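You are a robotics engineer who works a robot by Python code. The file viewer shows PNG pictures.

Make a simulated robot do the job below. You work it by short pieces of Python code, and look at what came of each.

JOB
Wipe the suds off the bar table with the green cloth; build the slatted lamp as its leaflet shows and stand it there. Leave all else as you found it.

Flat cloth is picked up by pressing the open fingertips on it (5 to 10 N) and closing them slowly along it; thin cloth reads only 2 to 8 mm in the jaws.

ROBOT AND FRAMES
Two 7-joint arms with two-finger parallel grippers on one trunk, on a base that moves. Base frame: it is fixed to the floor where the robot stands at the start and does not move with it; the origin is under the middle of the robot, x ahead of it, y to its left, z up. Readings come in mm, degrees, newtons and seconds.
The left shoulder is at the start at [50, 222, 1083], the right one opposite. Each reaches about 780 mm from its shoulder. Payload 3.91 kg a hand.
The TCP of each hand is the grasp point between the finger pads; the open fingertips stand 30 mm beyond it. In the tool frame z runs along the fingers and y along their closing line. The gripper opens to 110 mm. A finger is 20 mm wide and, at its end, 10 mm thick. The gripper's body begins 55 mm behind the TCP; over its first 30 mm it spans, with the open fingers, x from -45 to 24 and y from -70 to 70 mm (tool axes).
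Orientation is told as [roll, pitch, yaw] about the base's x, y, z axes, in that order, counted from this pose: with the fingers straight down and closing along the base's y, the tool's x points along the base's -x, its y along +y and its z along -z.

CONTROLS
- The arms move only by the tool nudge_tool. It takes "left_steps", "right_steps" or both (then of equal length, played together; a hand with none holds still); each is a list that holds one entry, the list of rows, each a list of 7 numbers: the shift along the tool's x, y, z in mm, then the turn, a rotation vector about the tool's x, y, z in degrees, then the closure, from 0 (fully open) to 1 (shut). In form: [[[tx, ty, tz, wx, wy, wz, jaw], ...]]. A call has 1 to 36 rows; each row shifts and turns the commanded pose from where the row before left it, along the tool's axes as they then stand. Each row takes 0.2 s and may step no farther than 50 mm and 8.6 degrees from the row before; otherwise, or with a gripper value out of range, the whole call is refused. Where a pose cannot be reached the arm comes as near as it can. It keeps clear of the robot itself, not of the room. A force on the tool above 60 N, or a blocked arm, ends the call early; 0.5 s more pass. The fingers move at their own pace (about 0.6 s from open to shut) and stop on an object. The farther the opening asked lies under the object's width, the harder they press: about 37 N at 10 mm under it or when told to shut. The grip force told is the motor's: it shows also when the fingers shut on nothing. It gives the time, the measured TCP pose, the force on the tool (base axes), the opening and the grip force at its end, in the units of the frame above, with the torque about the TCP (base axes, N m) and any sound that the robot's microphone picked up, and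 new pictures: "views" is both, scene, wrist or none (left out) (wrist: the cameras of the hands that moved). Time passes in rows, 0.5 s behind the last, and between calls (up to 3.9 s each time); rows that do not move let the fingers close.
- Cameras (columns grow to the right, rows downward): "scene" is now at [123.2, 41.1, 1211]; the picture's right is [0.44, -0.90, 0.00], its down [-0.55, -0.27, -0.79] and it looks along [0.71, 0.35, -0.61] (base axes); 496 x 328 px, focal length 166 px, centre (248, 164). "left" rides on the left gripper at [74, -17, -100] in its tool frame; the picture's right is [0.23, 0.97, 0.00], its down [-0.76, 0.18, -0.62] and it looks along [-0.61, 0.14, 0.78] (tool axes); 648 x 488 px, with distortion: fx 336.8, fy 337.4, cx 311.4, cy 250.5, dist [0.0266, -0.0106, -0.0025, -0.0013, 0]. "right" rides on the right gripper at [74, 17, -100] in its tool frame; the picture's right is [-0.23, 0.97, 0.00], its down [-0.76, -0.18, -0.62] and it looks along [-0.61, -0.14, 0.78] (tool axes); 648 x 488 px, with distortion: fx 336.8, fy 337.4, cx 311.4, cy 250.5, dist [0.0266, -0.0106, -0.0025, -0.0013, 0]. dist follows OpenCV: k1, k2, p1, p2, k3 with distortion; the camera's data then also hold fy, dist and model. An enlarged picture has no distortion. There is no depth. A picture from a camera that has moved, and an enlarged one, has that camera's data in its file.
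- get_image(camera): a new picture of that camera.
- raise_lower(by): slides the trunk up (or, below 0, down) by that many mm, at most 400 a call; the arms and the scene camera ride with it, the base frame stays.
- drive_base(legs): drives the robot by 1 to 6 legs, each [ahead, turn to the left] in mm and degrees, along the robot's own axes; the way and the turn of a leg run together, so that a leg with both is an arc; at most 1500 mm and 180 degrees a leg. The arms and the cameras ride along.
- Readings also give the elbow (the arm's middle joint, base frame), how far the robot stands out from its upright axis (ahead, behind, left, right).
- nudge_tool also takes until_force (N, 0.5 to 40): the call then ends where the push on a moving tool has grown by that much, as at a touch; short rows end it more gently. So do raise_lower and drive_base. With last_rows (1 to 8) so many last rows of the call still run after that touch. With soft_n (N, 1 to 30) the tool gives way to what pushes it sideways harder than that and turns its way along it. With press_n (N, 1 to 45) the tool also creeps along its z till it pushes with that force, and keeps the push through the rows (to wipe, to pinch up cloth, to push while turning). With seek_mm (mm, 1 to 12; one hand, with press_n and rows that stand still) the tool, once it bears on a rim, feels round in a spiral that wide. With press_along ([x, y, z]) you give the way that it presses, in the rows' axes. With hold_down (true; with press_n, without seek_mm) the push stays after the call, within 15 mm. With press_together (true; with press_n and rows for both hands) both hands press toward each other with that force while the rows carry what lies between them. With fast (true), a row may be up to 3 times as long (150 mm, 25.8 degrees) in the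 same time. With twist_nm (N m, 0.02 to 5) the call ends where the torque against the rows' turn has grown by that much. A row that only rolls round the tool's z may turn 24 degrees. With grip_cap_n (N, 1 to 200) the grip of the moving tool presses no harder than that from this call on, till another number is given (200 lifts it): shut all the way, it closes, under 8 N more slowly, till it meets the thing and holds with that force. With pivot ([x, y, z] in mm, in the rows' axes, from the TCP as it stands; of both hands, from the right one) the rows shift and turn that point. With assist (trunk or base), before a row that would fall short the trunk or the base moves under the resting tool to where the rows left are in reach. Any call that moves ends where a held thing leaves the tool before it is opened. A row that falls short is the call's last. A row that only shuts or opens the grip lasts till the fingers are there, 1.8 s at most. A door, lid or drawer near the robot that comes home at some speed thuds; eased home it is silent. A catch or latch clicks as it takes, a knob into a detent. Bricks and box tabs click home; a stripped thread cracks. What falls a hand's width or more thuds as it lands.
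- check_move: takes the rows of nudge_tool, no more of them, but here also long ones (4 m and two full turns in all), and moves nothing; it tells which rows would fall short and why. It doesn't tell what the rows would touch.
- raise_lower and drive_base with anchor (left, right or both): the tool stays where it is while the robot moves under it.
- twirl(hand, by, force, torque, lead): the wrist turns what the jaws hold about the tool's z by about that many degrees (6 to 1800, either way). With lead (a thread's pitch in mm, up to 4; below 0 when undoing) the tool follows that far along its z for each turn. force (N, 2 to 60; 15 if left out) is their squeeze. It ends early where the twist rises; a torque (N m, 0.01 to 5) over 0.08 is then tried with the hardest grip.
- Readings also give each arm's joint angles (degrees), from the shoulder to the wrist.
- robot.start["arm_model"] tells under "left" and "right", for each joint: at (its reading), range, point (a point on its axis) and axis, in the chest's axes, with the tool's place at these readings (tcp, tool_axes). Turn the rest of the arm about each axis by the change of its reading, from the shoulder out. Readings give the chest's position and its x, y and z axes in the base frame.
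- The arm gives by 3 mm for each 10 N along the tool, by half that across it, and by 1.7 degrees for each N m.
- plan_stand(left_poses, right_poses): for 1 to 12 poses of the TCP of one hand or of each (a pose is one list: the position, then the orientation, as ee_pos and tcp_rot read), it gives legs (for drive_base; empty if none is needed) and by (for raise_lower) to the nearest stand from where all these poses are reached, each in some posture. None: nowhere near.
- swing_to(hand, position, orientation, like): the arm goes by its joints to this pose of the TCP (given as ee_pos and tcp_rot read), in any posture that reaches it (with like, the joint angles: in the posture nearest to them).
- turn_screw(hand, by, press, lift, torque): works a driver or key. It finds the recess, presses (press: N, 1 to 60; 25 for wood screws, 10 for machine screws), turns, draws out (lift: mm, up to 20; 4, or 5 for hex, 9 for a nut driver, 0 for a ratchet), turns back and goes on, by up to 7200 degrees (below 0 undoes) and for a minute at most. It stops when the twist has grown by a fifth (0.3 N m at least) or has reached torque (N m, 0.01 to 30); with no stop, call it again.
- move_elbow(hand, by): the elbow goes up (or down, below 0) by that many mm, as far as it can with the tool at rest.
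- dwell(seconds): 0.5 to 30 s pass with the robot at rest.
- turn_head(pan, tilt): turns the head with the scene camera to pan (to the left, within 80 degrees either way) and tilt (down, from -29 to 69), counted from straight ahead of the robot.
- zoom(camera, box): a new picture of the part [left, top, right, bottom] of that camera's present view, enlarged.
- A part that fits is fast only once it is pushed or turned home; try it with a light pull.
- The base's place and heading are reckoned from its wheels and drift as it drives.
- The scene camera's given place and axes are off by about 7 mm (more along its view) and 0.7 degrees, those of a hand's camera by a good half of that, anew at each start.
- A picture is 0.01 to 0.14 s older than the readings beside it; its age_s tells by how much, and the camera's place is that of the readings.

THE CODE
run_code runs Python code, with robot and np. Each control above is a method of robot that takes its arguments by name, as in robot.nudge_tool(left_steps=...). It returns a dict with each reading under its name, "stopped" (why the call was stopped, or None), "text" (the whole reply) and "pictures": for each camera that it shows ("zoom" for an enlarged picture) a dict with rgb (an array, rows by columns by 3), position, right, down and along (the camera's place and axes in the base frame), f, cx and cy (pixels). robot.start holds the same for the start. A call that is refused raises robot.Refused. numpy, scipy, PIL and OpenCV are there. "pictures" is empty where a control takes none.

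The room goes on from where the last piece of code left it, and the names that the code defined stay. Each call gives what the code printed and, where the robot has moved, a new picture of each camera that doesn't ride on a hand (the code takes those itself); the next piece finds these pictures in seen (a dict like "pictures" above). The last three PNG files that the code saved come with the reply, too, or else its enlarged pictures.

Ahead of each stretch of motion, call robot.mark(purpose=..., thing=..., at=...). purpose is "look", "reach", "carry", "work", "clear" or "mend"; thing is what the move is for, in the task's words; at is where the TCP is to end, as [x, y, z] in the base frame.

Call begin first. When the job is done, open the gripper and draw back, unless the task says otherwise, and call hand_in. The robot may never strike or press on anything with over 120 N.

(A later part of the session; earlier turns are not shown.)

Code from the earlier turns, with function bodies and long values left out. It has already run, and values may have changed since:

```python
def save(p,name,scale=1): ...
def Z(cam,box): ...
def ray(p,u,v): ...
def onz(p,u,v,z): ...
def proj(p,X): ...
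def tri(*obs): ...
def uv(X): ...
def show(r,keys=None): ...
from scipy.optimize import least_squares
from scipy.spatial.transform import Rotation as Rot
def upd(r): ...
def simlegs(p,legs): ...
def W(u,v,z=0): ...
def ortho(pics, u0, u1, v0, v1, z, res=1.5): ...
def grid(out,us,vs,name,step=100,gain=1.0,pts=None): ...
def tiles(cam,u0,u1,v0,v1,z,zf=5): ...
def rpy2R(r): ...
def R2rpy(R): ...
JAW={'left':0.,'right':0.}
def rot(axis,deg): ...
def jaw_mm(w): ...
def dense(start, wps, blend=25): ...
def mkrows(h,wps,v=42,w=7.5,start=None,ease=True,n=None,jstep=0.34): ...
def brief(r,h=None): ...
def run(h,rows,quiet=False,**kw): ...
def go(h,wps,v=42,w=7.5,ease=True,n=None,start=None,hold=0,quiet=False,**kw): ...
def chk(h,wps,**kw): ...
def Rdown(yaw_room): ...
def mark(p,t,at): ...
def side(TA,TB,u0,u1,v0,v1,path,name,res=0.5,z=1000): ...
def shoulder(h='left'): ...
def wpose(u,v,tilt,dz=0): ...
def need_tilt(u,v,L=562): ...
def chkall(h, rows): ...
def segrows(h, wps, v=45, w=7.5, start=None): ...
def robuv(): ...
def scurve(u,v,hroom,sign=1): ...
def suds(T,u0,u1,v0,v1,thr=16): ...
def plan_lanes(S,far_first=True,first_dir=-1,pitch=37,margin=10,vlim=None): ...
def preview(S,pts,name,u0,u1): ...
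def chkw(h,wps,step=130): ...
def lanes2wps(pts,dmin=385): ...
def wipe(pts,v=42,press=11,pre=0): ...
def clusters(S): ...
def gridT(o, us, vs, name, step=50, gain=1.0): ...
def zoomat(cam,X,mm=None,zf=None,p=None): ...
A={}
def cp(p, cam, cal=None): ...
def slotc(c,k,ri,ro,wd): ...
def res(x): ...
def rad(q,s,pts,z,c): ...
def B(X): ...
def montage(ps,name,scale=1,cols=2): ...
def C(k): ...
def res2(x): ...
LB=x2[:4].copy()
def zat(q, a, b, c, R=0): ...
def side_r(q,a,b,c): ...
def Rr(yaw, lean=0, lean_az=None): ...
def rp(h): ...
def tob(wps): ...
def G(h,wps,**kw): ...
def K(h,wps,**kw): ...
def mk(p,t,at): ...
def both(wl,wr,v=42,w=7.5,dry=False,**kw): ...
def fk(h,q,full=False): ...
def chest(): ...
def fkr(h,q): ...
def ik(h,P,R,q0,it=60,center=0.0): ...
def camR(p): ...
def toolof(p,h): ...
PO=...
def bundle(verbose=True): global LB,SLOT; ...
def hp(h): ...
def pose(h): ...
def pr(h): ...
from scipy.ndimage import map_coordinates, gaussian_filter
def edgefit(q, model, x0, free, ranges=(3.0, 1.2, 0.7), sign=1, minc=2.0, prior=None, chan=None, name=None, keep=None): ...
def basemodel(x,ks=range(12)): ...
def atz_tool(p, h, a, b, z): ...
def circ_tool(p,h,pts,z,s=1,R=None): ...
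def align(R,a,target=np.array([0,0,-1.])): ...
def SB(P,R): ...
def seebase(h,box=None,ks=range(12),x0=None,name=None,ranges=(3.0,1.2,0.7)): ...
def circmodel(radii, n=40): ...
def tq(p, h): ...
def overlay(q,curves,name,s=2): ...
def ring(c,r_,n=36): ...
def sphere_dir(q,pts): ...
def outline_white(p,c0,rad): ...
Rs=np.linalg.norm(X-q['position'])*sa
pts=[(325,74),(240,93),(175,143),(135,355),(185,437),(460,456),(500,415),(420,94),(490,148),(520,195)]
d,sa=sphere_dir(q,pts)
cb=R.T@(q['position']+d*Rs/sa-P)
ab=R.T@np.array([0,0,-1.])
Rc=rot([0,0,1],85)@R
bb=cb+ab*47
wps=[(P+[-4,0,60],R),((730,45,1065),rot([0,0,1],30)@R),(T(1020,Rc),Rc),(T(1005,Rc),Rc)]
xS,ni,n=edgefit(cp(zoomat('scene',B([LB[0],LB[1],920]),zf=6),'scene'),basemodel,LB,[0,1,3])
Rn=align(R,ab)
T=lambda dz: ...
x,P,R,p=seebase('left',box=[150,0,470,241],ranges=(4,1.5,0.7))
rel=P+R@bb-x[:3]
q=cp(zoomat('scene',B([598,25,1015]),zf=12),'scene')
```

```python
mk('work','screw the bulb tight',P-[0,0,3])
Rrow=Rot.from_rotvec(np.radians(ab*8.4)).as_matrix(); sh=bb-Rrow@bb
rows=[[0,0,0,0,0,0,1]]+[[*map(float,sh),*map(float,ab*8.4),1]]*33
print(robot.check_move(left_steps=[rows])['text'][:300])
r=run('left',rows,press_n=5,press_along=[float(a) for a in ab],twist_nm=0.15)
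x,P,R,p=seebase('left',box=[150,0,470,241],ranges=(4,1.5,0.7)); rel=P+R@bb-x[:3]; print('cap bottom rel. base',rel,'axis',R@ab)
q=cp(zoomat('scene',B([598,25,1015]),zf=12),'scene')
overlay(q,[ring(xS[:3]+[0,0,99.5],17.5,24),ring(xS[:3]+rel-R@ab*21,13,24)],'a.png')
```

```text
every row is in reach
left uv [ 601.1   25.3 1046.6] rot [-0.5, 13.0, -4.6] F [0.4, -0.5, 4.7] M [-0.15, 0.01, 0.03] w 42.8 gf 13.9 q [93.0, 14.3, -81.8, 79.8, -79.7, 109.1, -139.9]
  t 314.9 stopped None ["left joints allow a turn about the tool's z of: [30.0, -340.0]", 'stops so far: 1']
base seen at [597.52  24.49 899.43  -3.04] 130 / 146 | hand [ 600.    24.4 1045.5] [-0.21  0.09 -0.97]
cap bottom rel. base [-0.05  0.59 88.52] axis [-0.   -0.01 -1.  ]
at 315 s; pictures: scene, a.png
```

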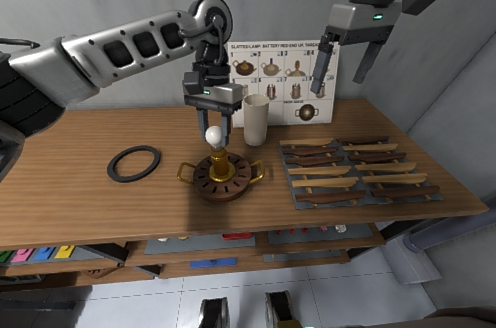

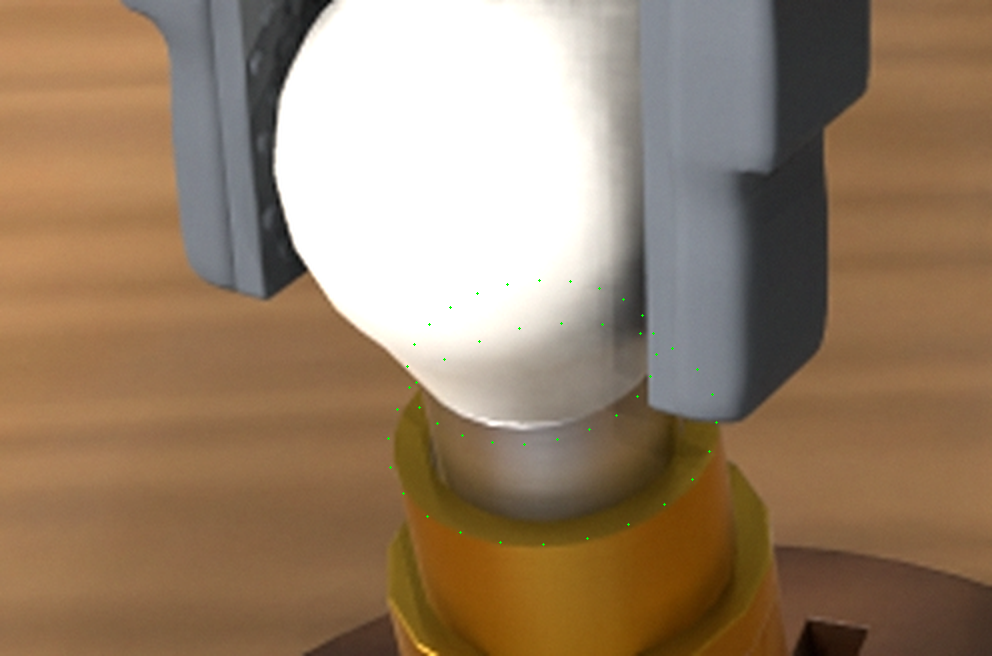

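```python
def yawof(R): return float(np.degrees(np.arctan2(-R[1,0],-R[0,0])))
def stroke(h,open_mm,cz,back,fwd,twist,press=4,step=18):
    x,P,R,p=seebase(h,box=[150,0,470,241],ranges=(4,1.5,0.7))
    j=jaw_mm(open_mm)
    rows=[[0,0,0,0,0,0,j]]; JAW[h]=j
    rows+=mkrows(h,tob([((x[0],x[1],x[2]+cz),Rr(yawof(R)),j)]),start=SB(P,R),ease=False)
    n=int(np.ceil(back/23.5)); rows+=[[0,0,0,0,0,-back/n,j]]*n
    r=run(h,rows,quiet=True)
    x,P,R,p=seebase(h,box=[150,0,470,241],ranges=(4,1.5,0.7)); d=R.T@(np.array([x[0],x[1],x[2]+cz])-P); print('centring',d.round(2))
    r=run(h,[[float(d[0]),float(d[1]),0,0,0,0,j],[0,0,0,0,0,0,1]],quiet=True); print('grip',r[h+'_grip_width'],r[h+'_grip_force'])
    y0=yawof(hp(h)[1]); n=int(np.ceil(fwd/step))
    r=run(h,[[0,0,0,0,0,fwd/n,1]]*n,press_n=press,twist_nm=twist)
    x,P,R,p=seebase(h,box=[150,0,470,241],ranges=(4,1.5,0.7)); print('turned',(y0-yawof(R))%360,'height over base',P[2]-x[2])
    return r,x,P,R
LB[3]=-2.5
r,x,P,R=stroke('left',58,137+12,290,300,0.18)
xS,ni,n=edgefit(cp(zoomat('scene',B([LB[0],LB[1],920]),zf=6),'scene'),basemodel,LB,[0,1,3]); print(xS,ni,n)
q=cp(zoomat('scene',B([598,25,1015]),zf=12),'scene')
overlay(q,[ring(xS[:3]+[0,0,99.5],17.5,24)],'a.png')
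```

```text
base seen at [597.5   24.51 899.48  -3.03] 128 / 148 | hand [ 600.    24.4 1045.5] [-0.21  0.09 -0.97]
base seen at [596.15  26.84 898.88  -2.38] 140 / 153 | hand [ 596.    25.7 1046.8] [ 0.    0.01 -1.  ]
centring [ 1.13  0.05 -1.06]
grip 43.0 12.5
left uv [ 598.4   25.2 1044. ] rot [0.0, -0.2, -14.4] F [0.9, -0.3, 4.9] M [-0.2, 0.03, 0.03] w 43.0 gf 12.3 q [93.9, 21.3, -82.1, 93.7, -85.7, 98.9, -144.6]
  t 324.1 stopped None ["left joints allow a turn about the tool's z of: [20.0, -320.0]", 'stops so far: 1']
base seen at [595.94  23.17 898.85  -3.33] 148 / 161 | hand [ 597.    24.1 1043.7] [ 0.   -0.01 -1.  ]
turned 300.2462534896962 height over base 144.85799335739273
[597.9   24.51 898.2   -2.17] 160 209
at 324 s; pictures: scene, a.png
```

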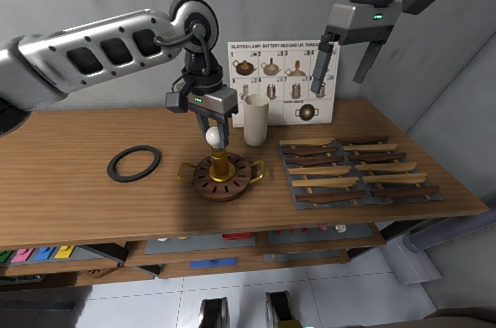

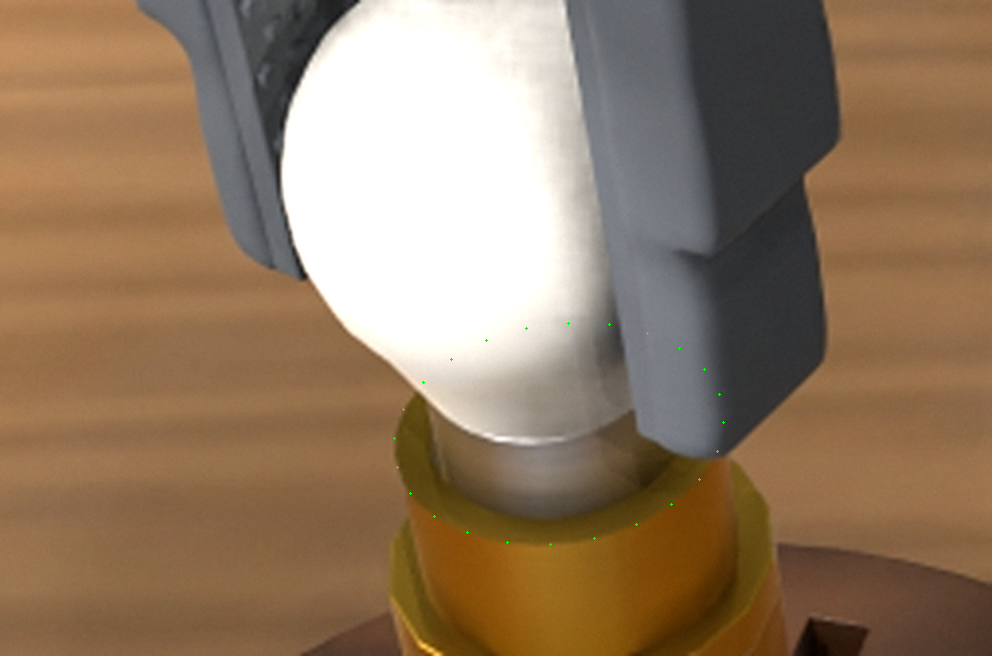

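```python
for i in range(3):
    r,x,P,R=stroke('left',58,P[2]-x[2]+0.5,300,300,0.18)
    if r['stopped']: break
xS,ni,n=edgefit(cp(zoomat('scene',B([LB[0],LB[1],920]),zf=6),'scene'),basemodel,LB,[0,1,3]); print(xS,ni,n)
q=cp(zoomat('scene',B([598,25,1015]),zf=12),'scene')
overlay(q,[ring(xS[:3]+[0,0,99.5],17.5,24)],'a.png')
```

```text
base seen at [595.95  23.17 898.82  -3.33] 151 / 161 | hand [ 597.    24.1 1043.7] [ 0.   -0.01 -1.  ]
base seen at [594.86  24.35 899.28  -2.17] 144 / 157 | hand [ 593.8   22.6 1042.6] [-0.    0.01 -1.  ]
centring [ 1.87  0.86 -1.98]
grip 42.8 13.0
left uv [ 596.7   25.  1039.8] rot [-0.1, 0.0, -14.2] F [0.7, -0.7, 3.9] M [-0.17, 0.0, 0.04] w 42.8 gf 12.9 q [92.5, 21.3, -81.2, 94.0, -86.9, 99.4, -144.4]
  t 333.1 stopped None ["left joints allow a turn about the tool's z of: [20.0, -320.0]", 'stops so far: 1']
base seen at [595.74  24.16 899.07  -3.27] 149 / 161 | hand [ 596.2   25.1 1039.7] [-0. -0. -1.]
turned 300.03605462225573 height over base 140.6436611313626
base seen at [595.76  24.15 899.03  -3.27] 147 / 161 | hand [ 596.2   25.1 1039.7] [-0. -0. -1.]
base seen at [595.54  26.11 897.82  -2.33] 144 / 158 | hand [ 595.2   24.6 1037.6] [ 0.    0.01 -1.  ]
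centring [ 1.5   0.13 -1.37]
grip 43.7 13.4
left uv [ 596.6   28.1 1035.4] rot [0.4, -0.3, 40.6] F [-0.7, 2.1, 0.6] M [0.01, 0.01, -0.15] w 42.7 gf 14.8 q [92.2, 21.7, -81.8, 94.8, -87.5, 99.2, -89.3]
  t 342.2 stopped stopped in row 16 (left hand): the torque grew by the amount asked; the commanded pose is now the measured one ["left joints allow a turn about the tool's z of: [80.0, -260.0]", 'stops so far: 1', 'stopped in row 16 (left hand): the torque grew by the amount asked; the commanded pose is now the measured one']
base seen at [598.94  28.08 891.57  -4.53] 13 / 26 | hand [ 594.3   28.8 1035.7] [ 0.    0.01 -1.  ]
turned 245.2026121024241 height over base 144.1136984029083
[597.6   24.66 898.2   -3.78] 8 18
at 342 s; pictures: scene, a.png
```

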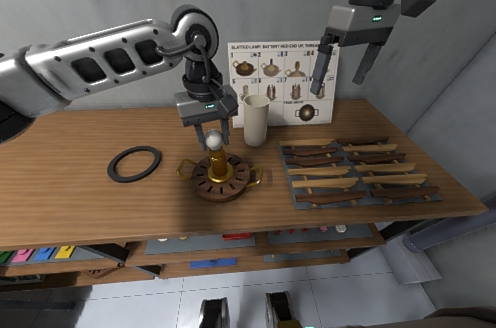

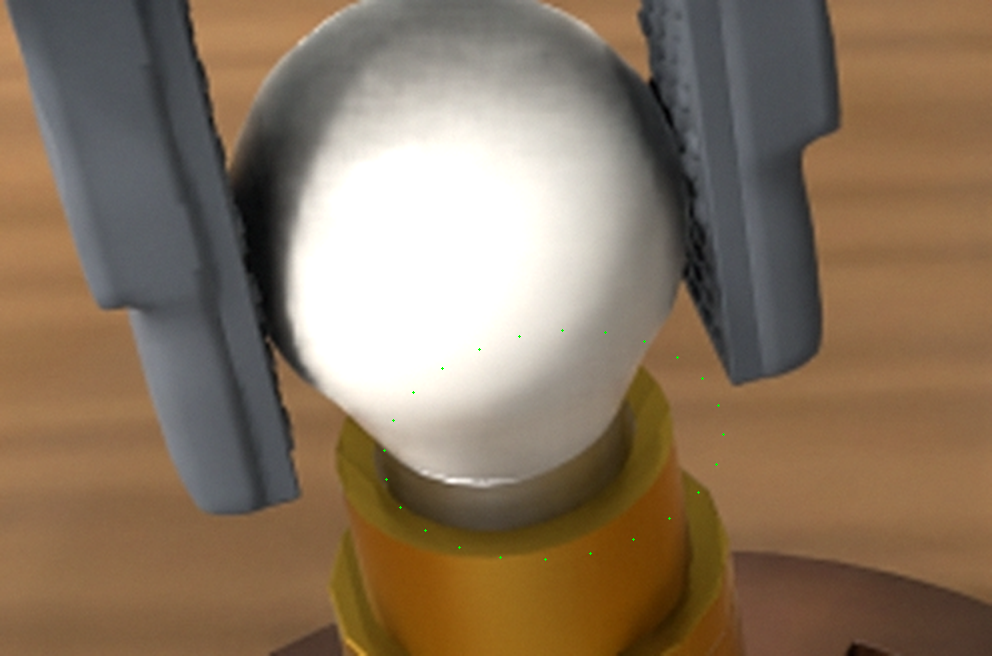

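```python
def findbase(q,x0,spans=(8,8,15),ks=range(12)):
    im=np.log(gaussian_filter(q['rgb'].astype(float).mean(2),1.5)+6); best=None; h,w=im.shape
    for a in np.arange(-spans[2],spans[2]+.1,1.5):
        P_,N_=basemodel([x0[0],x0[1],x0[2],x0[3]+a],ks)
        for du in np.arange(-spans[0],spans[0]+.1,1.5):
            for dv in np.arange(-spans[1],spans[1]+.1,1.5):
                o=proj(q,P_+N_*1.8+[du,dv,0]); i=proj(q,P_-N_*1.8+[du,dv,0])
                s=np.clip(map_coordinates(im,[o[:,1],o[:,0]],order=0,mode='nearest')-map_coordinates(im,[i[:,1],i[:,0]],order=0,mode='nearest'),-.5,.5).sum()
                if best is None or s>best[0]: best=(s,[x0[0]+du,x0[1]+dv,x0[2],x0[3]+a])
    return np.array(best[1])
def scenebase(name=None,search=True):
    q=cp(zoomat('scene',B([LB[0],LB[1],915]),zf=6),'scene'); x0=findbase(q,LB) if search else LB
    xS,ni,n=edgefit(q,basemodel,x0,[0,1,3],name=1,ranges=(1.5,0.8)); print('base by head',xS.round(2),ni,n)
    if name: edgefit.img.resize((992,656)).save(name)
    return xS
LB=scenebase(); y0=yawof(hp('left')[1]); a0=LB[3]
r=run('left',[[0,0,0,0,0,0,1]]*3+[[0,0,0,0,0,1.5,1]]*14,press_n=15,twist_nm=0.27)
LB=scenebase('a.png'); print('hand turned',y0-yawof(hp('left')[1]),'base turned',a0-LB[3])
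save(zoomat('scene',B([598,25,1015]),zf=8),'b.png',2)
```

```text
base by head [597.98  29.69 898.2  -11.29] 163 213
left uv [ 595.9   30.5 1032.6] rot [0.4, -0.5, 24.7] F [-2.3, 0.1, 0.6] M [-0.01, 0.07, -0.13] w 43.0 gf 15.5 q [91.7, 22.0, -81.8, 95.4, -88.2, 98.9, -105.0]
  t 346.5 stopped stopped in row 16 (left hand): the torque grew by the amount asked; the commanded pose is now the measured one ["left joints allow a turn about the tool's z of: [60.0, -280.0]", 'stops so far: 1', 'stopped in row 16 (left hand): the torque grew by the amount asked; the commanded pose is now the measured one']
base by head [598.04  29.31 898.2  -11.26] 168 213
hand turned 15.822682993711664 base turned -0.0330952817920398
at 347 s; pictures: scene, a.png, b.png
```

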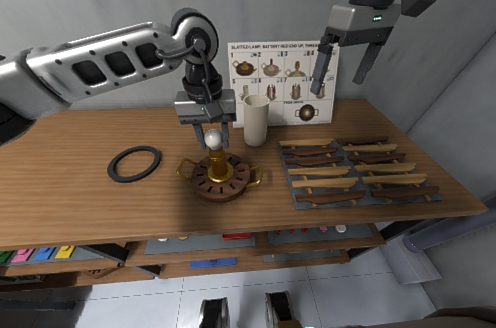

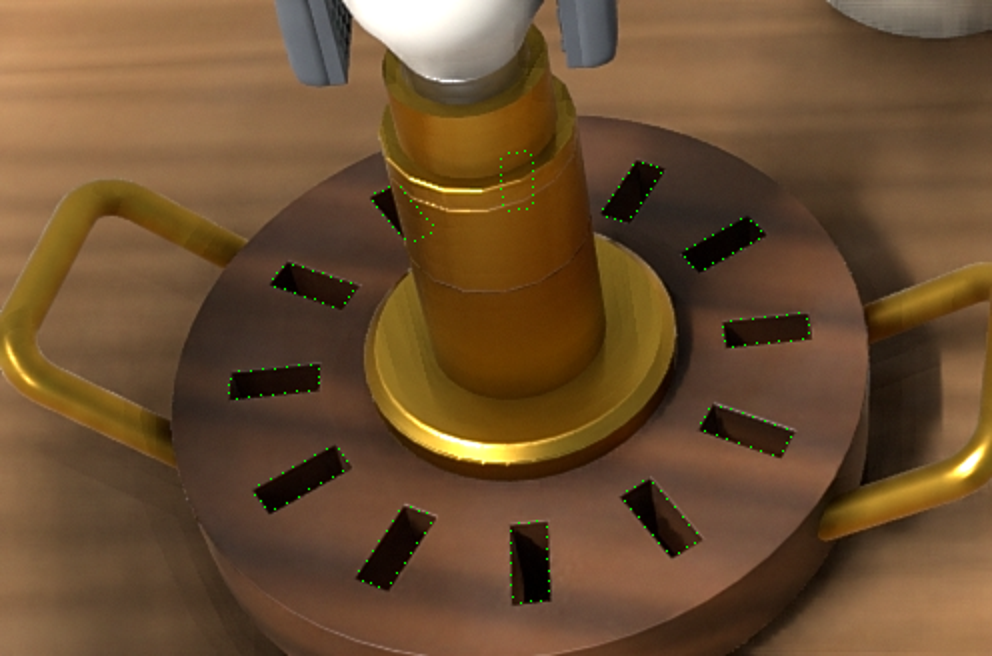

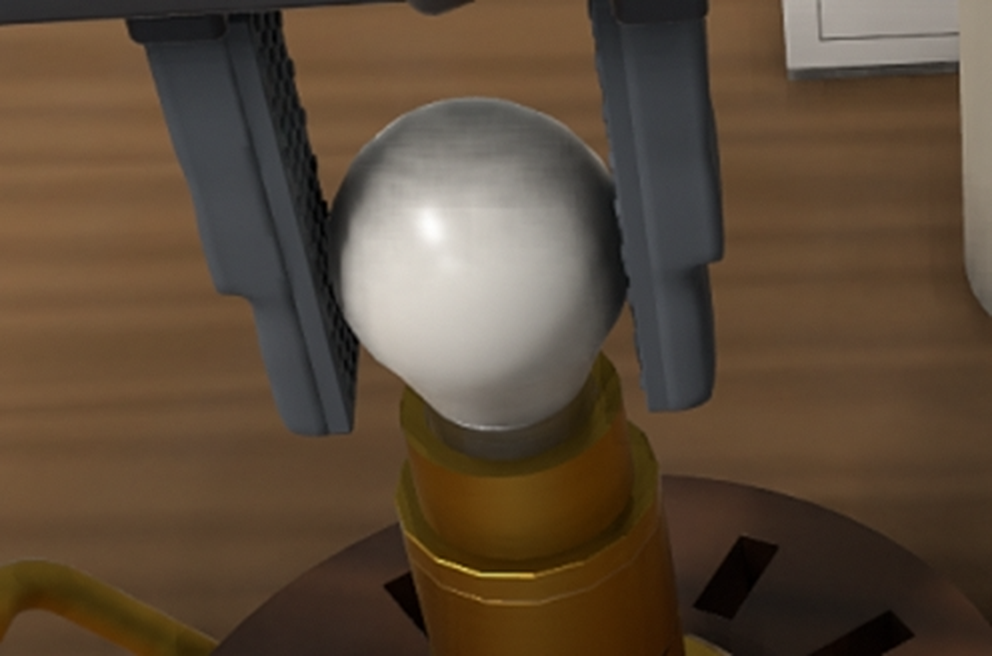

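```python
PO['dif']=[('Sbul',982-648,50),('Rbul',163,938-488)]
DIF=tri((C('Sbul'),982-648,50),(C('Rbul'),163,938-488),(C('Rbul2'),1100-648,778-488)); print(DIF); DIF=DIF[0]
P,R=hp('left')
mk('clear','bulb',(P[0],P[1],1110))
r=run('left',[[0,0,0,0,0,0,jaw_mm(64)]],quiet=True,grip_cap_n=200)
Rd=Rr(5,8)
wl=[((P[0],P[1],1095),Rr(5),jaw_mm(64)),((540,230,1150),Rr(60),jaw_mm(40))]
wr=[(DIF-Rd[:,2]*70,Rd,0)]
both(wl,wr,dry=True); K('right',[(DIF-Rd[:,2]*70,Rd,0),(DIF+Rd[:,2]*3,Rd,0)])
mk('reach','white tube',DIF)
a=mkrows('left',tob(wl)); b_=mkrows('right',tob(wr)); n=max(len(a),len(b_)+3)
a+=[[0,0,0,0,0,0,a[-1][6]]]*(n-len(a)); b_=[[0,0,0,0,0,0,0.]]*(n-len(b_))+b_
r=upd(robot.nudge_tool(left_steps=[a],right_steps=[b_],views='wrist')); JAW['left']=a[-1][6]; brief(r)
A['Rd1']=zoomat('right',B(DIF-[0,0,30]),zf=1.8); A['Sd1']=zoomat('scene',B(DIF-[0,0,60]),zf=4)
montage([r['pictures']['right'],A['Rd1'],A['Sd1']],'a.png')
```

```text
(array([ 782.99,  -91.68, 1020.5 ]), [3.0, 2.8, 5.6])
10 every row is in reach
8 rows: every row is in reach
left uv [ 540.4  230.  1151. ] rot [0.1, -0.2, 82.4] F [0.5, -0.3, -0.5] M [0.02, 0.01, 0.01] w 40.4 gf 0.2 q [115.2, 57.3, -86.9, 108.4, -68.7, 108.4, -66.0]
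right uv [ 773.6  -92.1 1090. ] rot [-0.3, -8.0, 27.4] F [0.3, -0.4, 0.2] M [-0.01, -0.04, 0.03] w 109.7 gf 0.1 q [102.9, 4.5, -93.3, 39.8, -84.5, 91.7, -148.8]
  t 350.0 stopped None ["left joints allow a turn about the tool's z of: [100.0, -240.0]", "right joints allow a turn about the tool's z of: [320.0, -20.0]", 'stops so far: 1']
at 350 s; pictures: scene, a.png
```

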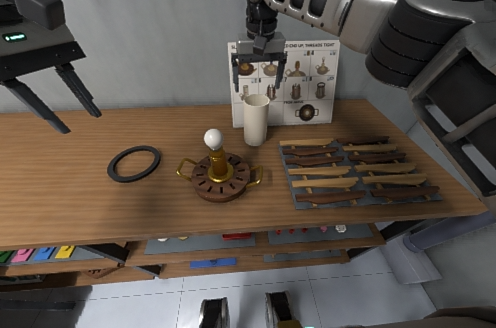

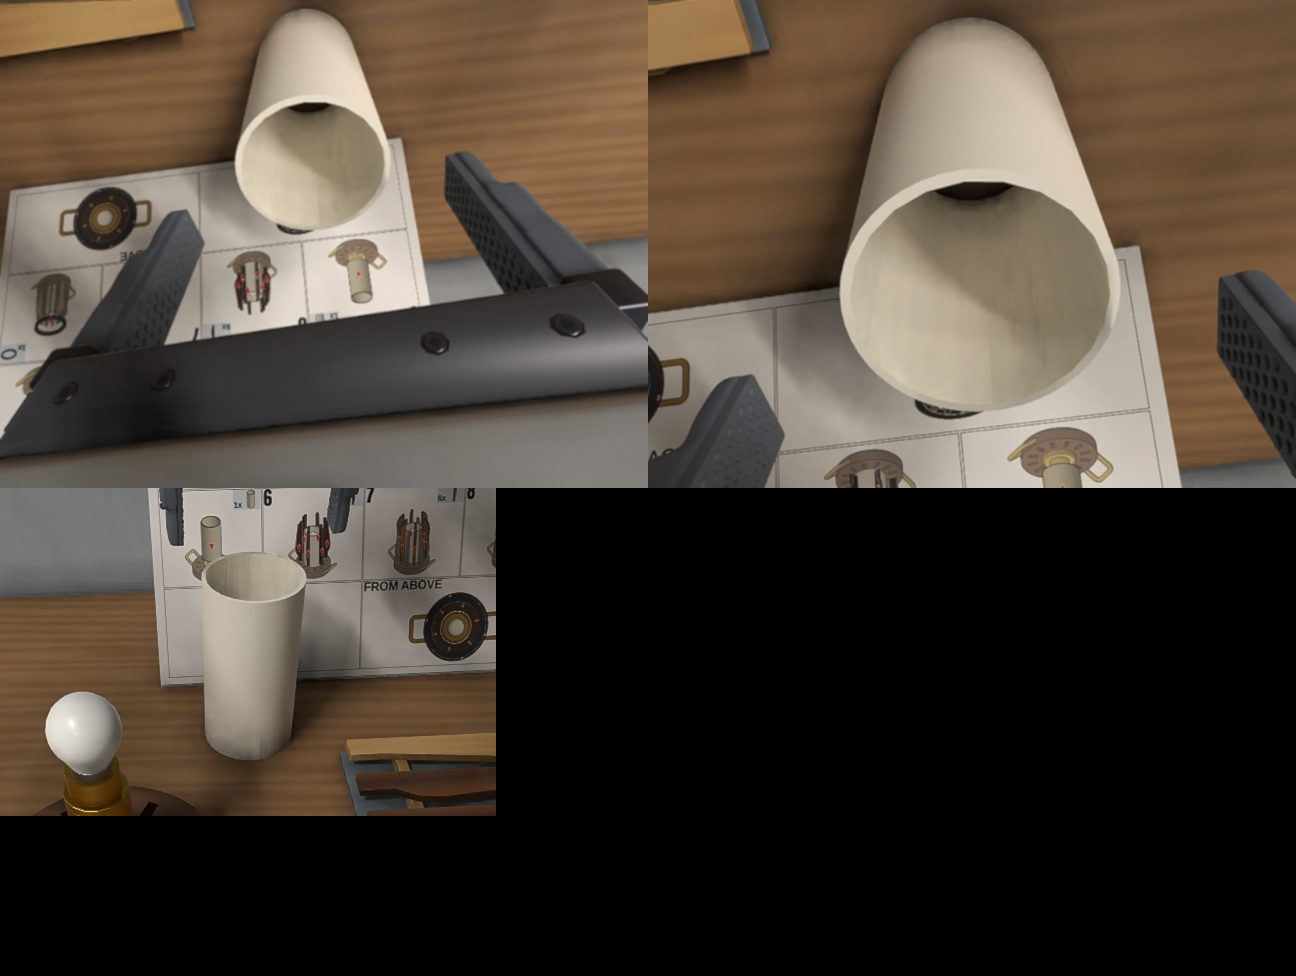

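```python
oR=[(840,295),(1119,290),(980,169),(985,410),(869,216),(1090,217),(880,378),(1085,372)]
oS=[(201,577),(306,576),(254,552),(254,602)]
def rs(x):
    return np.r_[[np.linalg.norm(onz(C('Rd1'),a-648,b,x[2])[:2]-x[:2])-x[3] for a,b in oR],[0.5*(np.linalg.norm(onz(C('Sd1'),a,b-488,x[2])[:2]-x[:2])-x[3]) for a,b in oS]]
f=least_squares(rs,np.r_[DIF,40]); xd=f.x; print(xd,f.fun.round(1))
print('bottom',zat(C('Rd1'),968-648,17,xd,xd[3]),zat(C('Sd1'),248,759-488,xd,xd[3]), 'inner',[round(float(np.linalg.norm(onz(C('Rd1'),a-648,b,xd[2])[:2]-xd[:2])),1) for a,b in [(851,295),(1108,295),(980,182)]])
P,R=toolof(A['Rd1'],'right')
Pg=xd[:3]-[0,0,18]-Rd[:,2]*12
r=G('right',[(Pg-Rd[:,2]*35,Rd),(Pg,Rd)],start=SB(P,R),v=25); pr('right')
r=run('right',[[0,0,0,0,0,0,1]],grip_cap_n=18)
A['Rd2']=robot.get_image(camera='right')['pictures']['right']; A['Rd3']=Z('right',[200,0,440,181]); A['Sd2']=zoomat('scene',B(DIF-[0,0,60]),zf=4)
montage([A['Rd2'],A['Rd3'],A['Sd2']],'a.png')
```

```text
[ 786.55  -91.7  1023.42   41.19] [-0.1 -0.3  0.1 -0.7  0.4 -0.6  0.2  0.9  0.6 -0.  -0.2 -0.3]
bottom 866.3 865.7 inner [38.0, 37.7, 38.1]
right uv [ 785.8  -93.9 1019.4] rot [0.3, -8.0, 27.1] F [1.0, 0.4, 0.1] M [0.01, 0.01, 0.0] w 109.7 gf 0.1 q [95.9, 4.5, -95.0, 39.2, -86.7, 84.7, -149.0]
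  t 351.3 stopped None ["right joints allow a turn about the tool's z of: [320.0, -20.0]", 'stops so far: 1']
  cam-pose right [ 786.6  -92.6 1019.2] z [ 0.14  0.02 -0.99] yaw 4.6
right uv [ 785.7  -93.6 1019.5] rot [0.3, -8.0, 27.1] F [1.2, 0.2, -0.5] M [-0.01, -0.01, 0.05] w 82.2 gf 20.0 q [95.9, 4.5, -95.0, 39.2, -86.8, 84.7, -148.9]
  t 352.8 stopped None ["right joints allow a turn about the tool's z of: [320.0, -20.0]", 'stops so far: 1']
at 353 s; pictures: scene, a.png
```

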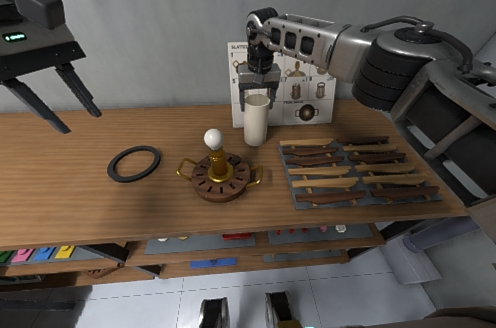

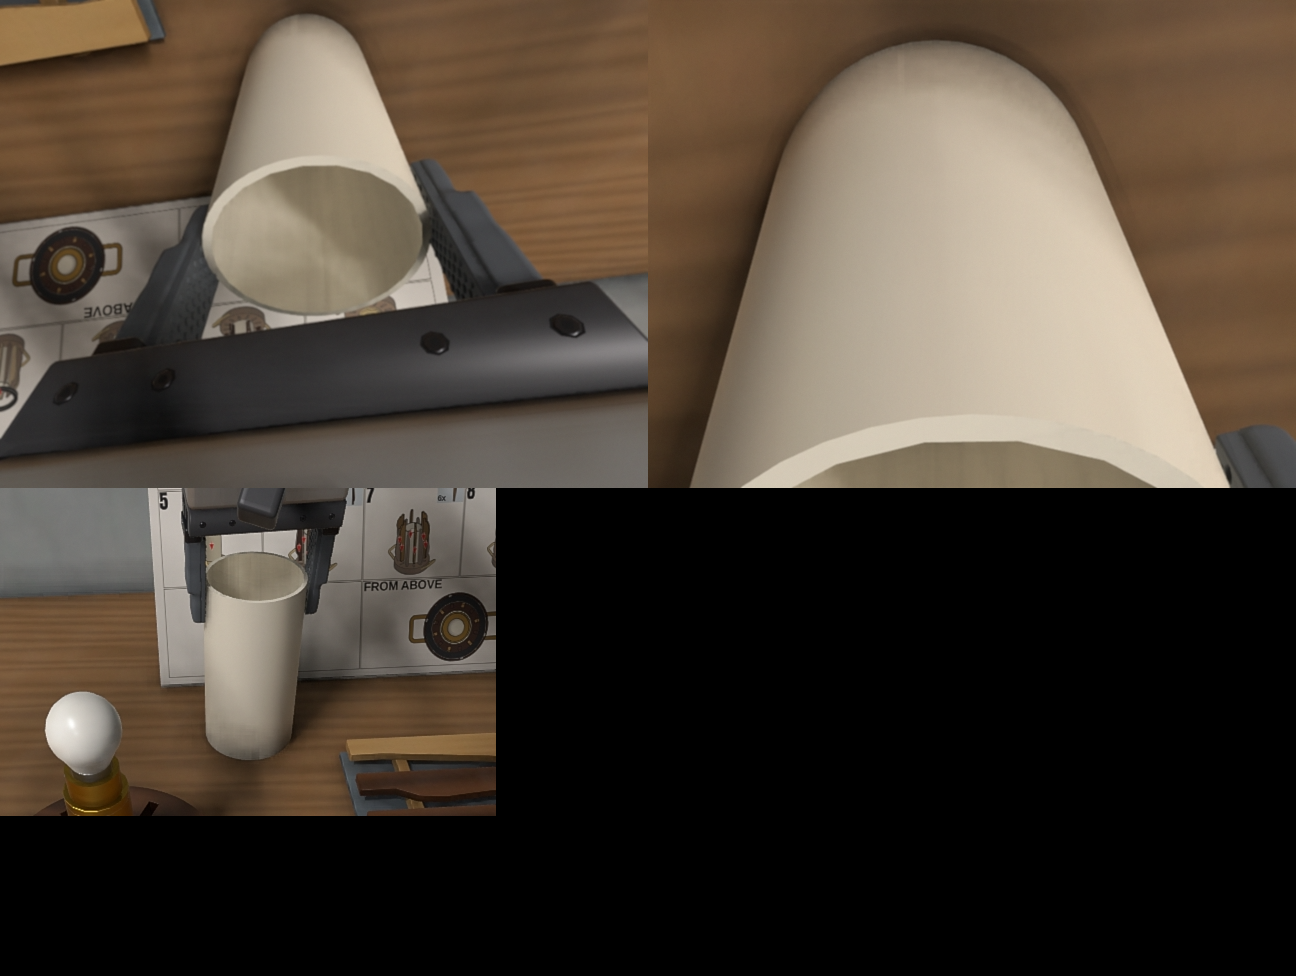

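```python
q=C('Rd3'); P,R=toolof(A['Rd3'],'right')
X=np.array([onz(q,a-648,b,866)[:2] for a,b in [(800,118),(840,71),(890,47),(935,40),(990,50),(1040,80),(1075,122)]])
f=least_squares(lambda c:np.linalg.norm(X-c,axis=1)-41.1,xd[:2]); print(f.x,f.fun.round(1))
db=R.T@(np.r_[f.x,866]-P); da=R.T@np.array([0,0,-1.]); print(db,da)
Rt=rot([0,0,1],15)@R; T=lambda u,v,z,Rx:np.array([u,v,z])-Rx@db
wps=[(T(780,-90,905,R),R),(T(735,-75,1005,R),R),(T(685,-35,1066,Rt),Rt),(T(LB[0],LB[1],1072,Rt),Rt),(T(LB[0],LB[1],1040,Rt),Rt),(T(LB[0],LB[1],922,Rt),Rt)]
K('right',wps)
mk('carry','white tube over the bulb onto the collar',T(LB[0],LB[1],898,Rt))
r=G('right',wps[:4],v=38)
x,P,R,p=seebase('right',box=[170,0,470,226],ranges=(4,1.5,0.7))
montage([robot.get_image(camera='right')['pictures']['right'],edgefit.img,zoomat('scene',B([598,29,1030]),zf=4)],'a.png')
```

```text
[787.97 -91.01] [-0.2  0.3 -0.  -0.  -0.1 -0.1  0.1]
[ 19.88   0.28 151.94] [ 0.14 -0.01  0.99]
13 rows: every row is in reach
right uv [ 594.8   26.9 1223. ] rot [0.0, -8.1, 42.3] F [0.6, -0.6, -1.0] M [0.02, 0.01, 0.06] w 82.3 gf 19.3 q [119.7, 2.5, -82.7, 69.0, -71.0, 102.4, -128.3]
  t 355.4 stopped None ["right joints allow a turn about the tool's z of: [320.0, -40.0]", 'stops so far: 1']
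base seen at [599.48  29.54 897.09 -11.33] 44 / 48 | hand [ 595.5   28.  1222.9] [ 0.13  0.05 -0.99]
at 355 s; pictures: scene, a.png
```

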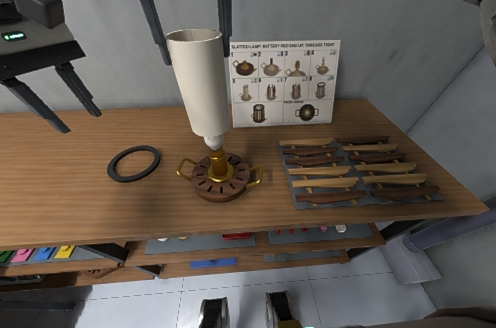

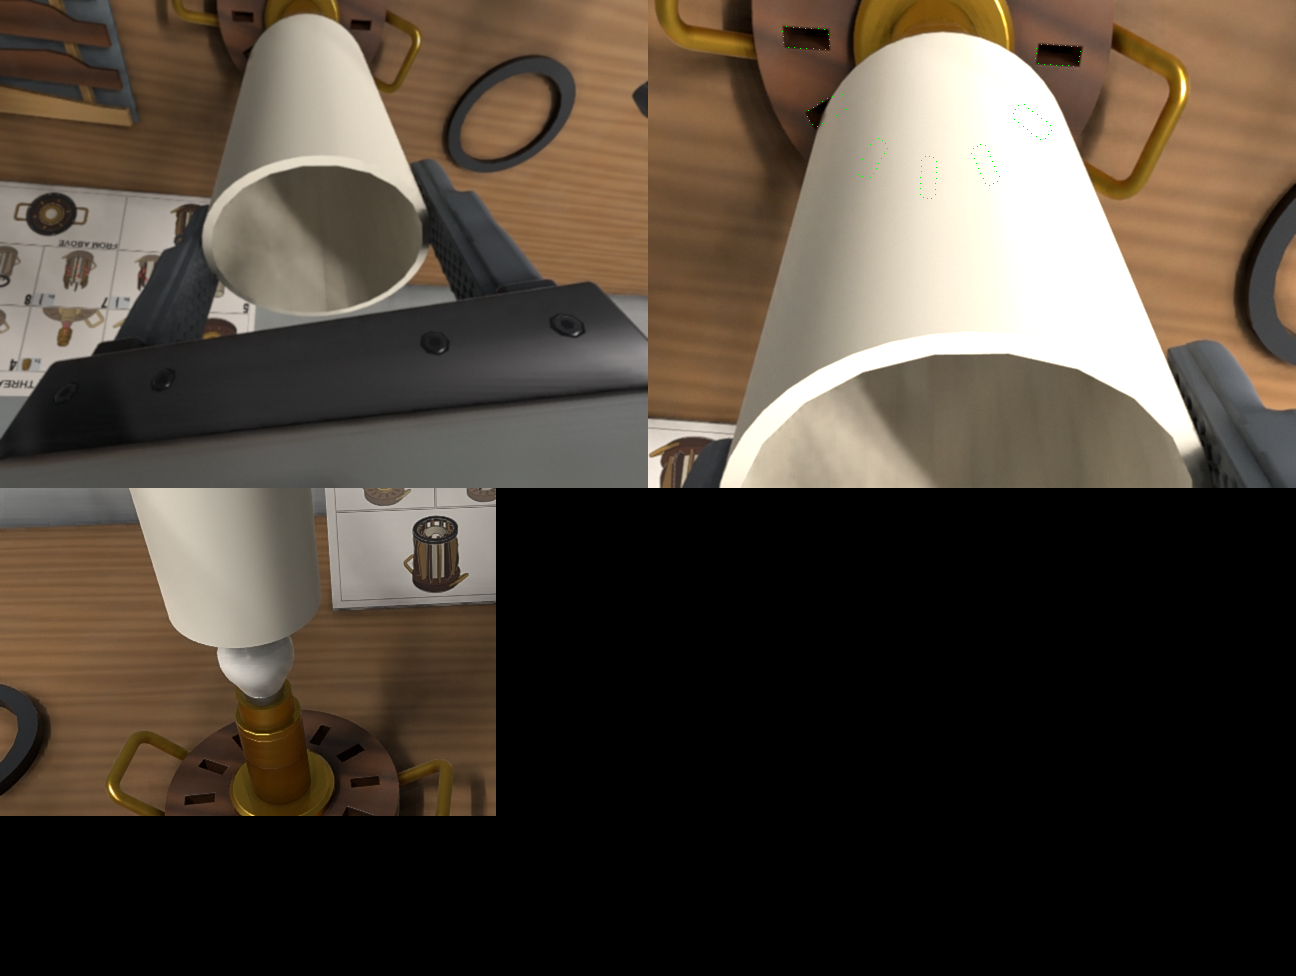

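```python
r=G('right',[(T(x[0],x[1],x[2]+22,Rt),Rt)],start=SB(P,R),v=32)
x,P,R,p=seebase('right',box=[170,0,470,226],ranges=(4,1.5,0.7)); I1=edgefit.img
rel=P+R@db-x[:3]; print('foot rel. base',rel,'axis',R@da)
xS=scenebase(search=False)
I2=overlay(cp(zoomat('scene',B([598,29,915]),zf=8),'scene'),[ring(xS[:3]+rel,41.1,36)],'b.png',2)
I3=overlay(cp(p,'right'),[ring(P+R@db,41.1,36)],'a.png',1.5)
```

```text
right uv [ 599.2   27.4 1073. ] rot [0.1, -7.8, 41.7] F [0.1, -0.4, -0.5] M [-0.02, 0.04, 0.0] w 82.3 gf 19.3 q [105.6, 7.3, -91.7, 86.3, -81.4, 87.3, -119.3]
  t 357.1 stopped None ["right joints allow a turn about the tool's z of: [320.0, -50.0]", 'stops so far: 1']
base seen at [599.89  28.92 896.99 -11.23] 84 / 89 | hand [ 599.    27.2 1071.6] [ 0.13  0.05 -0.99]
foot rel. base [-0.12 -0.66 21.36] axis [-0. -0. -1.]
base by head [598.01  29.3  898.2  -11.19] 140 170
at 357 s; pictures: scene, b.png, a.png
```

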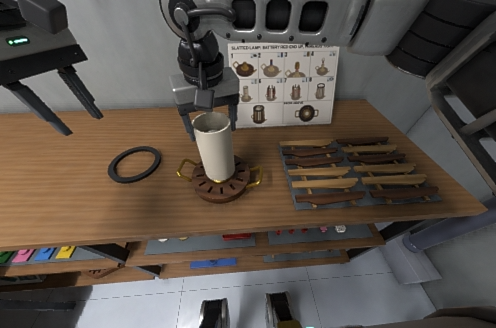

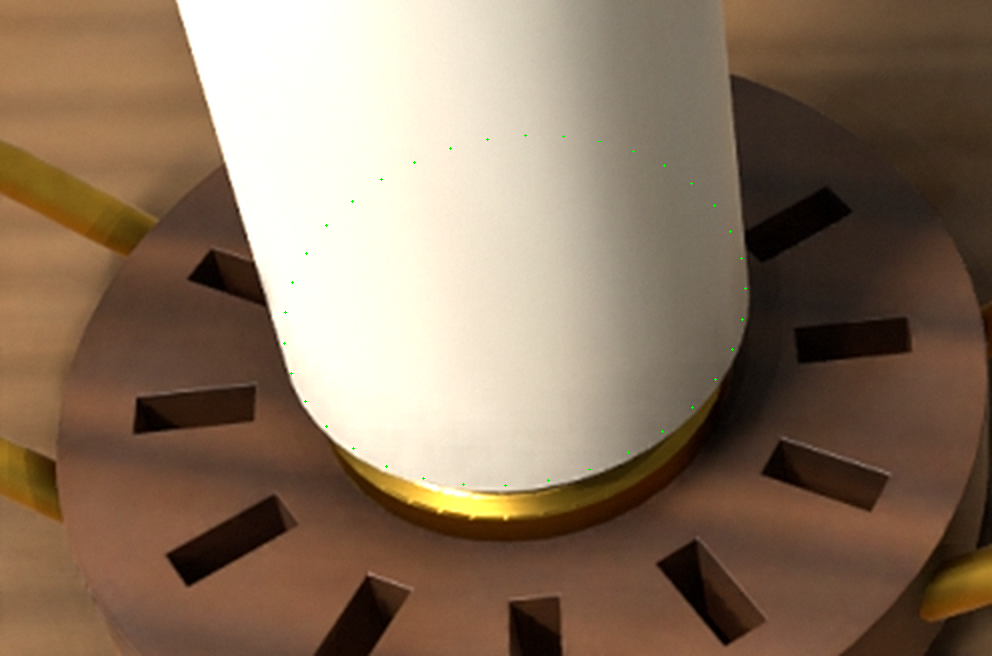

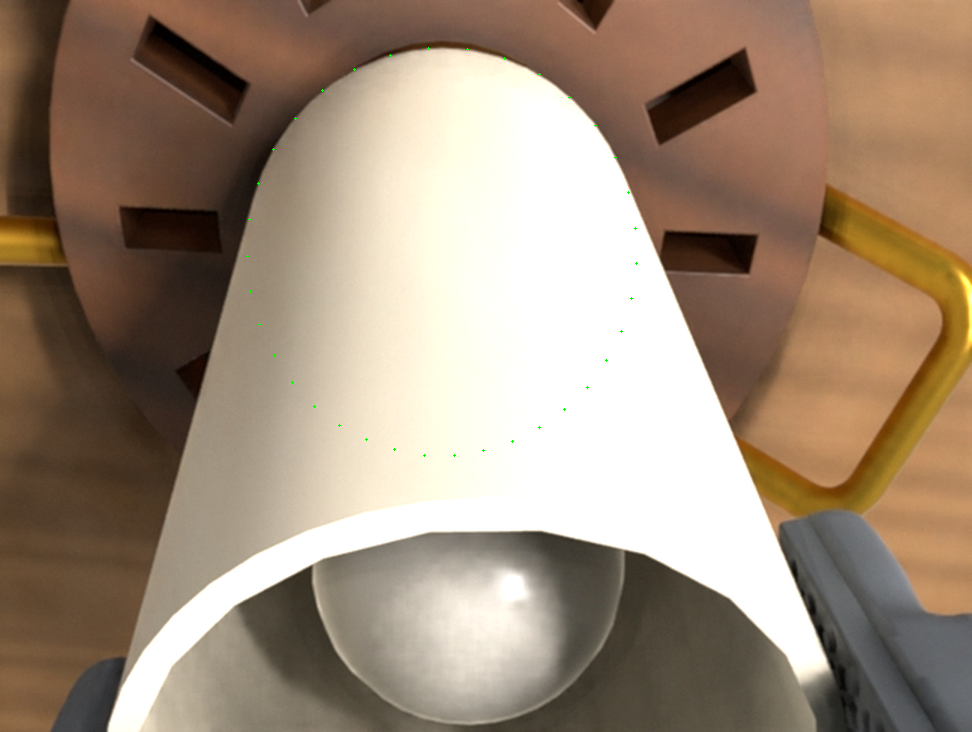

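```python
Rn=align(R,da)
mk('work','press the white tube onto the collar',T(x[0],x[1],x[2],Rn))
r=G('right',[(T(x[0],x[1]+0.2,x[2]+16,Rn),Rn),(T(x[0],x[1]+0.2,x[2]-4,Rn),Rn)],start=SB(P,R),v=2.5,ease=False,until_force=12)
x,P,R,p=seebase('right',box=[170,0,470,226],ranges=(4,1.5,0.7)); rel=P+R@db-x[:3]; print('foot rel. base',rel,'axis',R@da)
xS=scenebase(search=False)
I2=overlay(cp(zoomat('scene',B([598,29,915]),zf=8),'scene'),[ring(xS[:3],41.1,36)],'b.png',2)
```

```text
right uv [ 597.1   28.2 1053.8] rot [0.3, -8.2, 41.5] F [-0.3, -0.9, 0.2] M [-0.01, -0.02, 0.02] w 82.3 gf 19.0 q [103.9, 7.7, -92.9, 87.9, -83.3, 85.3, -118.2]
  t 360.0 stopped stopped in row 11 (right hand): the force on the tool changed by as much as was asked; the commanded pose now lies on the row's line, as far along as the tool got ["right joints allow a turn about the tool's z of: [320.0, -50.0]", 'stops so far: 1', "stopped in row 11 (right hand): the force on the tool changed by as much as was asked; the commanded pose now lies on the row's line, as far along as the tool got"]
base seen at [598.98  29.45 896.87 -11.18] 90 / 98 | hand [ 598.    27.5 1053.2] [ 0.13  0.05 -0.99]
foot rel. base [ 0.22 -0.08  3.16] axis [ 0.  0. -1.]
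base by head [598.12  29.34 898.2  -11.17] 130 170
at 360 s; pictures: scene, b.png
```

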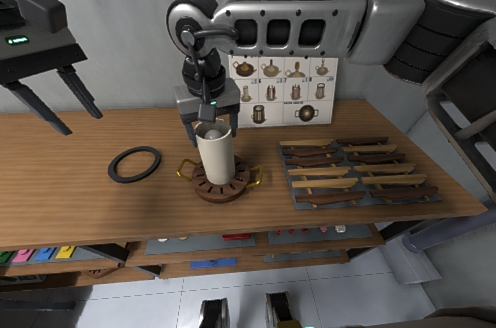

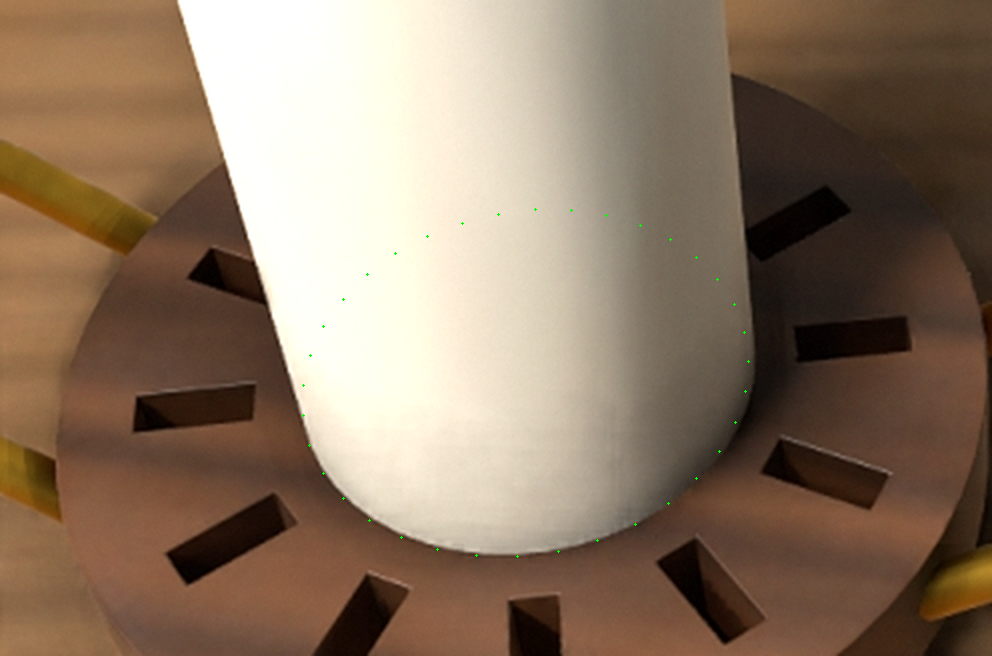

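```python
r=run('right',[[0,0,0,0,0,0,1]]*5,press_n=20,press_along=[float(a) for a in da])
x,P,R,p=seebase('right',box=[170,0,470,226],ranges=(4,1.5,0.7)); print('foot rel. base',P+R@db-x[:3])
up=-da
r=run('right',[[*map(float,up*3),0,0,0,1]]*2+[[0,0,0,0,0,0,1]]*2)
x,P,R,p=seebase('right',box=[170,0,470,226],ranges=(4,1.5,0.7)); print('foot rel. base',P+R@db-x[:3])
r=run('right',[[*map(float,up*1.2),0,0,0,1]]+[[0,0,0,0,0,0,1]]*3)
x,P,R,p=seebase('right',box=[170,0,470,226],ranges=(4,1.5,0.7)); print('foot rel. base',P+R@db-x[:3])
I2=overlay(cp(zoomat('scene',B([598,29,915]),zf=8),'scene'),[ring(xS[:3],41.1,36)],'b.png',2)
```

```text
right uv [ 596.5   27.2 1052.1] rot [0.2, -8.8, 41.3] F [-0.7, -1.7, 15.4] M [-0.11, -0.29, -0.2] w 82.2 gf 19.5 q [103.7, 7.7, -93.1, 88.2, -84.0, 85.0, -117.5]
  t 361.2 stopped None ["right joints allow a turn about the tool's z of: [320.0, -50.0]", 'stops so far: 1']
base seen at [597.72  28.19 898.21 -11.18] 93 / 96 | hand [ 596.    26.7 1053.4] [ 0.14  0.05 -0.99]
foot rel. base [1.5  0.31 1.96]
right uv [ 596.5   27.2 1052.1] rot [0.2, -8.7, 41.7] F [-0.8, -1.6, 6.6] M [-0.04, -0.19, -0.1] w 82.2 gf 19.1 q [103.7, 7.7, -93.0, 88.3, -83.9, 85.0, -117.8]
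  t 362.1 stopped None ["right joints allow a turn about the tool's z of: [320.0, -50.0]", 'stops so far: 1']
base seen at [598.59  29.2  897.34 -11.31] 92 / 95 | hand [ 596.7   27.5 1052.5] [ 0.14  0.05 -0.99]
foot rel. base [1.05 0.2  2.01]
right uv [ 597.    27.1 1052.2] rot [0.2, -8.6, 41.7] F [-1.0, 0.4, 4.3] M [0.05, -0.14, 0.01] w 82.2 gf 19.4 q [103.7, 7.8, -93.0, 88.2, -83.8, 85.1, -118.0]
  t 363.2 stopped None ["right joints allow a turn about the tool's z of: [320.0, -50.0]", 'stops so far: 1']
base seen at [598.43  29.14 897.84 -11.31] 94 / 95 | hand [ 596.9   27.4 1053.1] [ 0.14  0.05 -0.99]
foot rel. base [1.04 0.19 2.05]
at 363 s; pictures: scene, b.png
```

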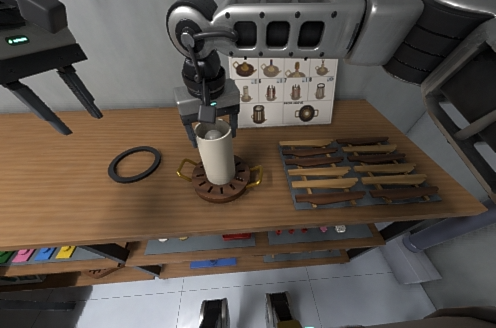

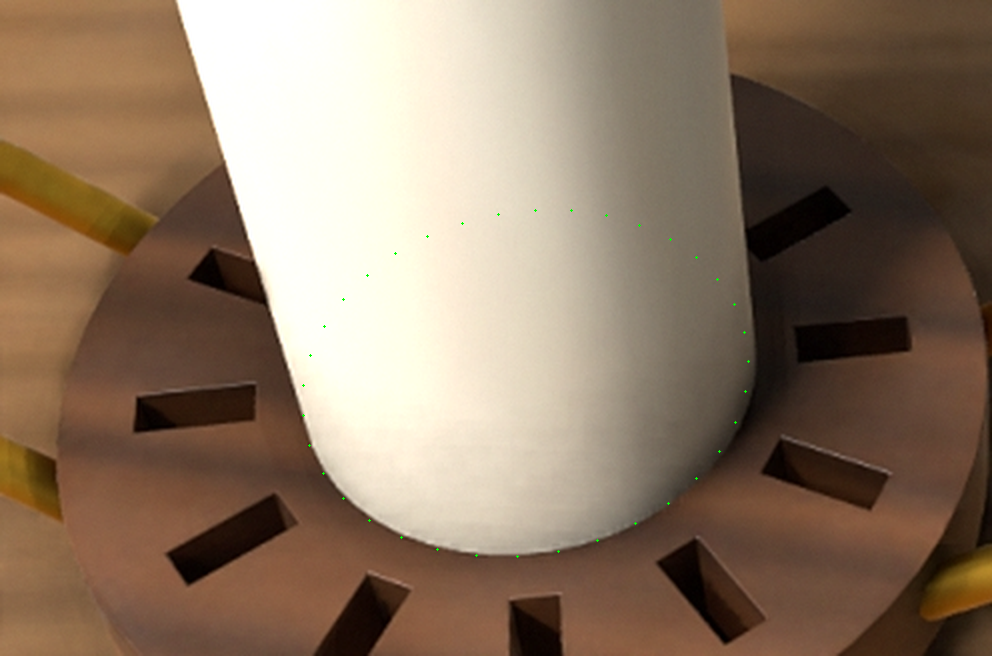

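```python
r=run('right',[[*map(float,up*2.3),0,0,0,1]]*2+[[0,0,0,0,0,0,1]]*3)
x,P,R,p=seebase('right',box=[170,0,470,226],ranges=(4,1.5,0.7)); print('foot rel. base',P+R@db-x[:3], 'hand z',P[2])
I2=overlay(cp(zoomat('scene',B([598,29,915]),zf=8),'scene'),[ring(xS[:3],41.1,36)],'b.png',2)
```

```text
right uv [ 595.7   27.4 1055.4] rot [0.3, -8.1, 41.7] F [-1.7, -0.1, -1.5] M [-0.01, 0.01, -0.03] w 82.2 gf 19.4 q [103.8, 7.8, -92.7, 88.1, -83.3, 85.5, -118.2]
  t 364.3 stopped None ["right joints allow a turn about the tool's z of: [320.0, -50.0]", 'stops so far: 1']
base seen at [597.26  28.47 896.9  -11.17] 94 / 96 | hand [ 595.3   26.5 1054.4] [ 0.13  0.06 -0.99]
foot rel. base [-0.91  0.17  4.26] hand z 1054.3659065886507
at 364 s; pictures: scene, b.png
```

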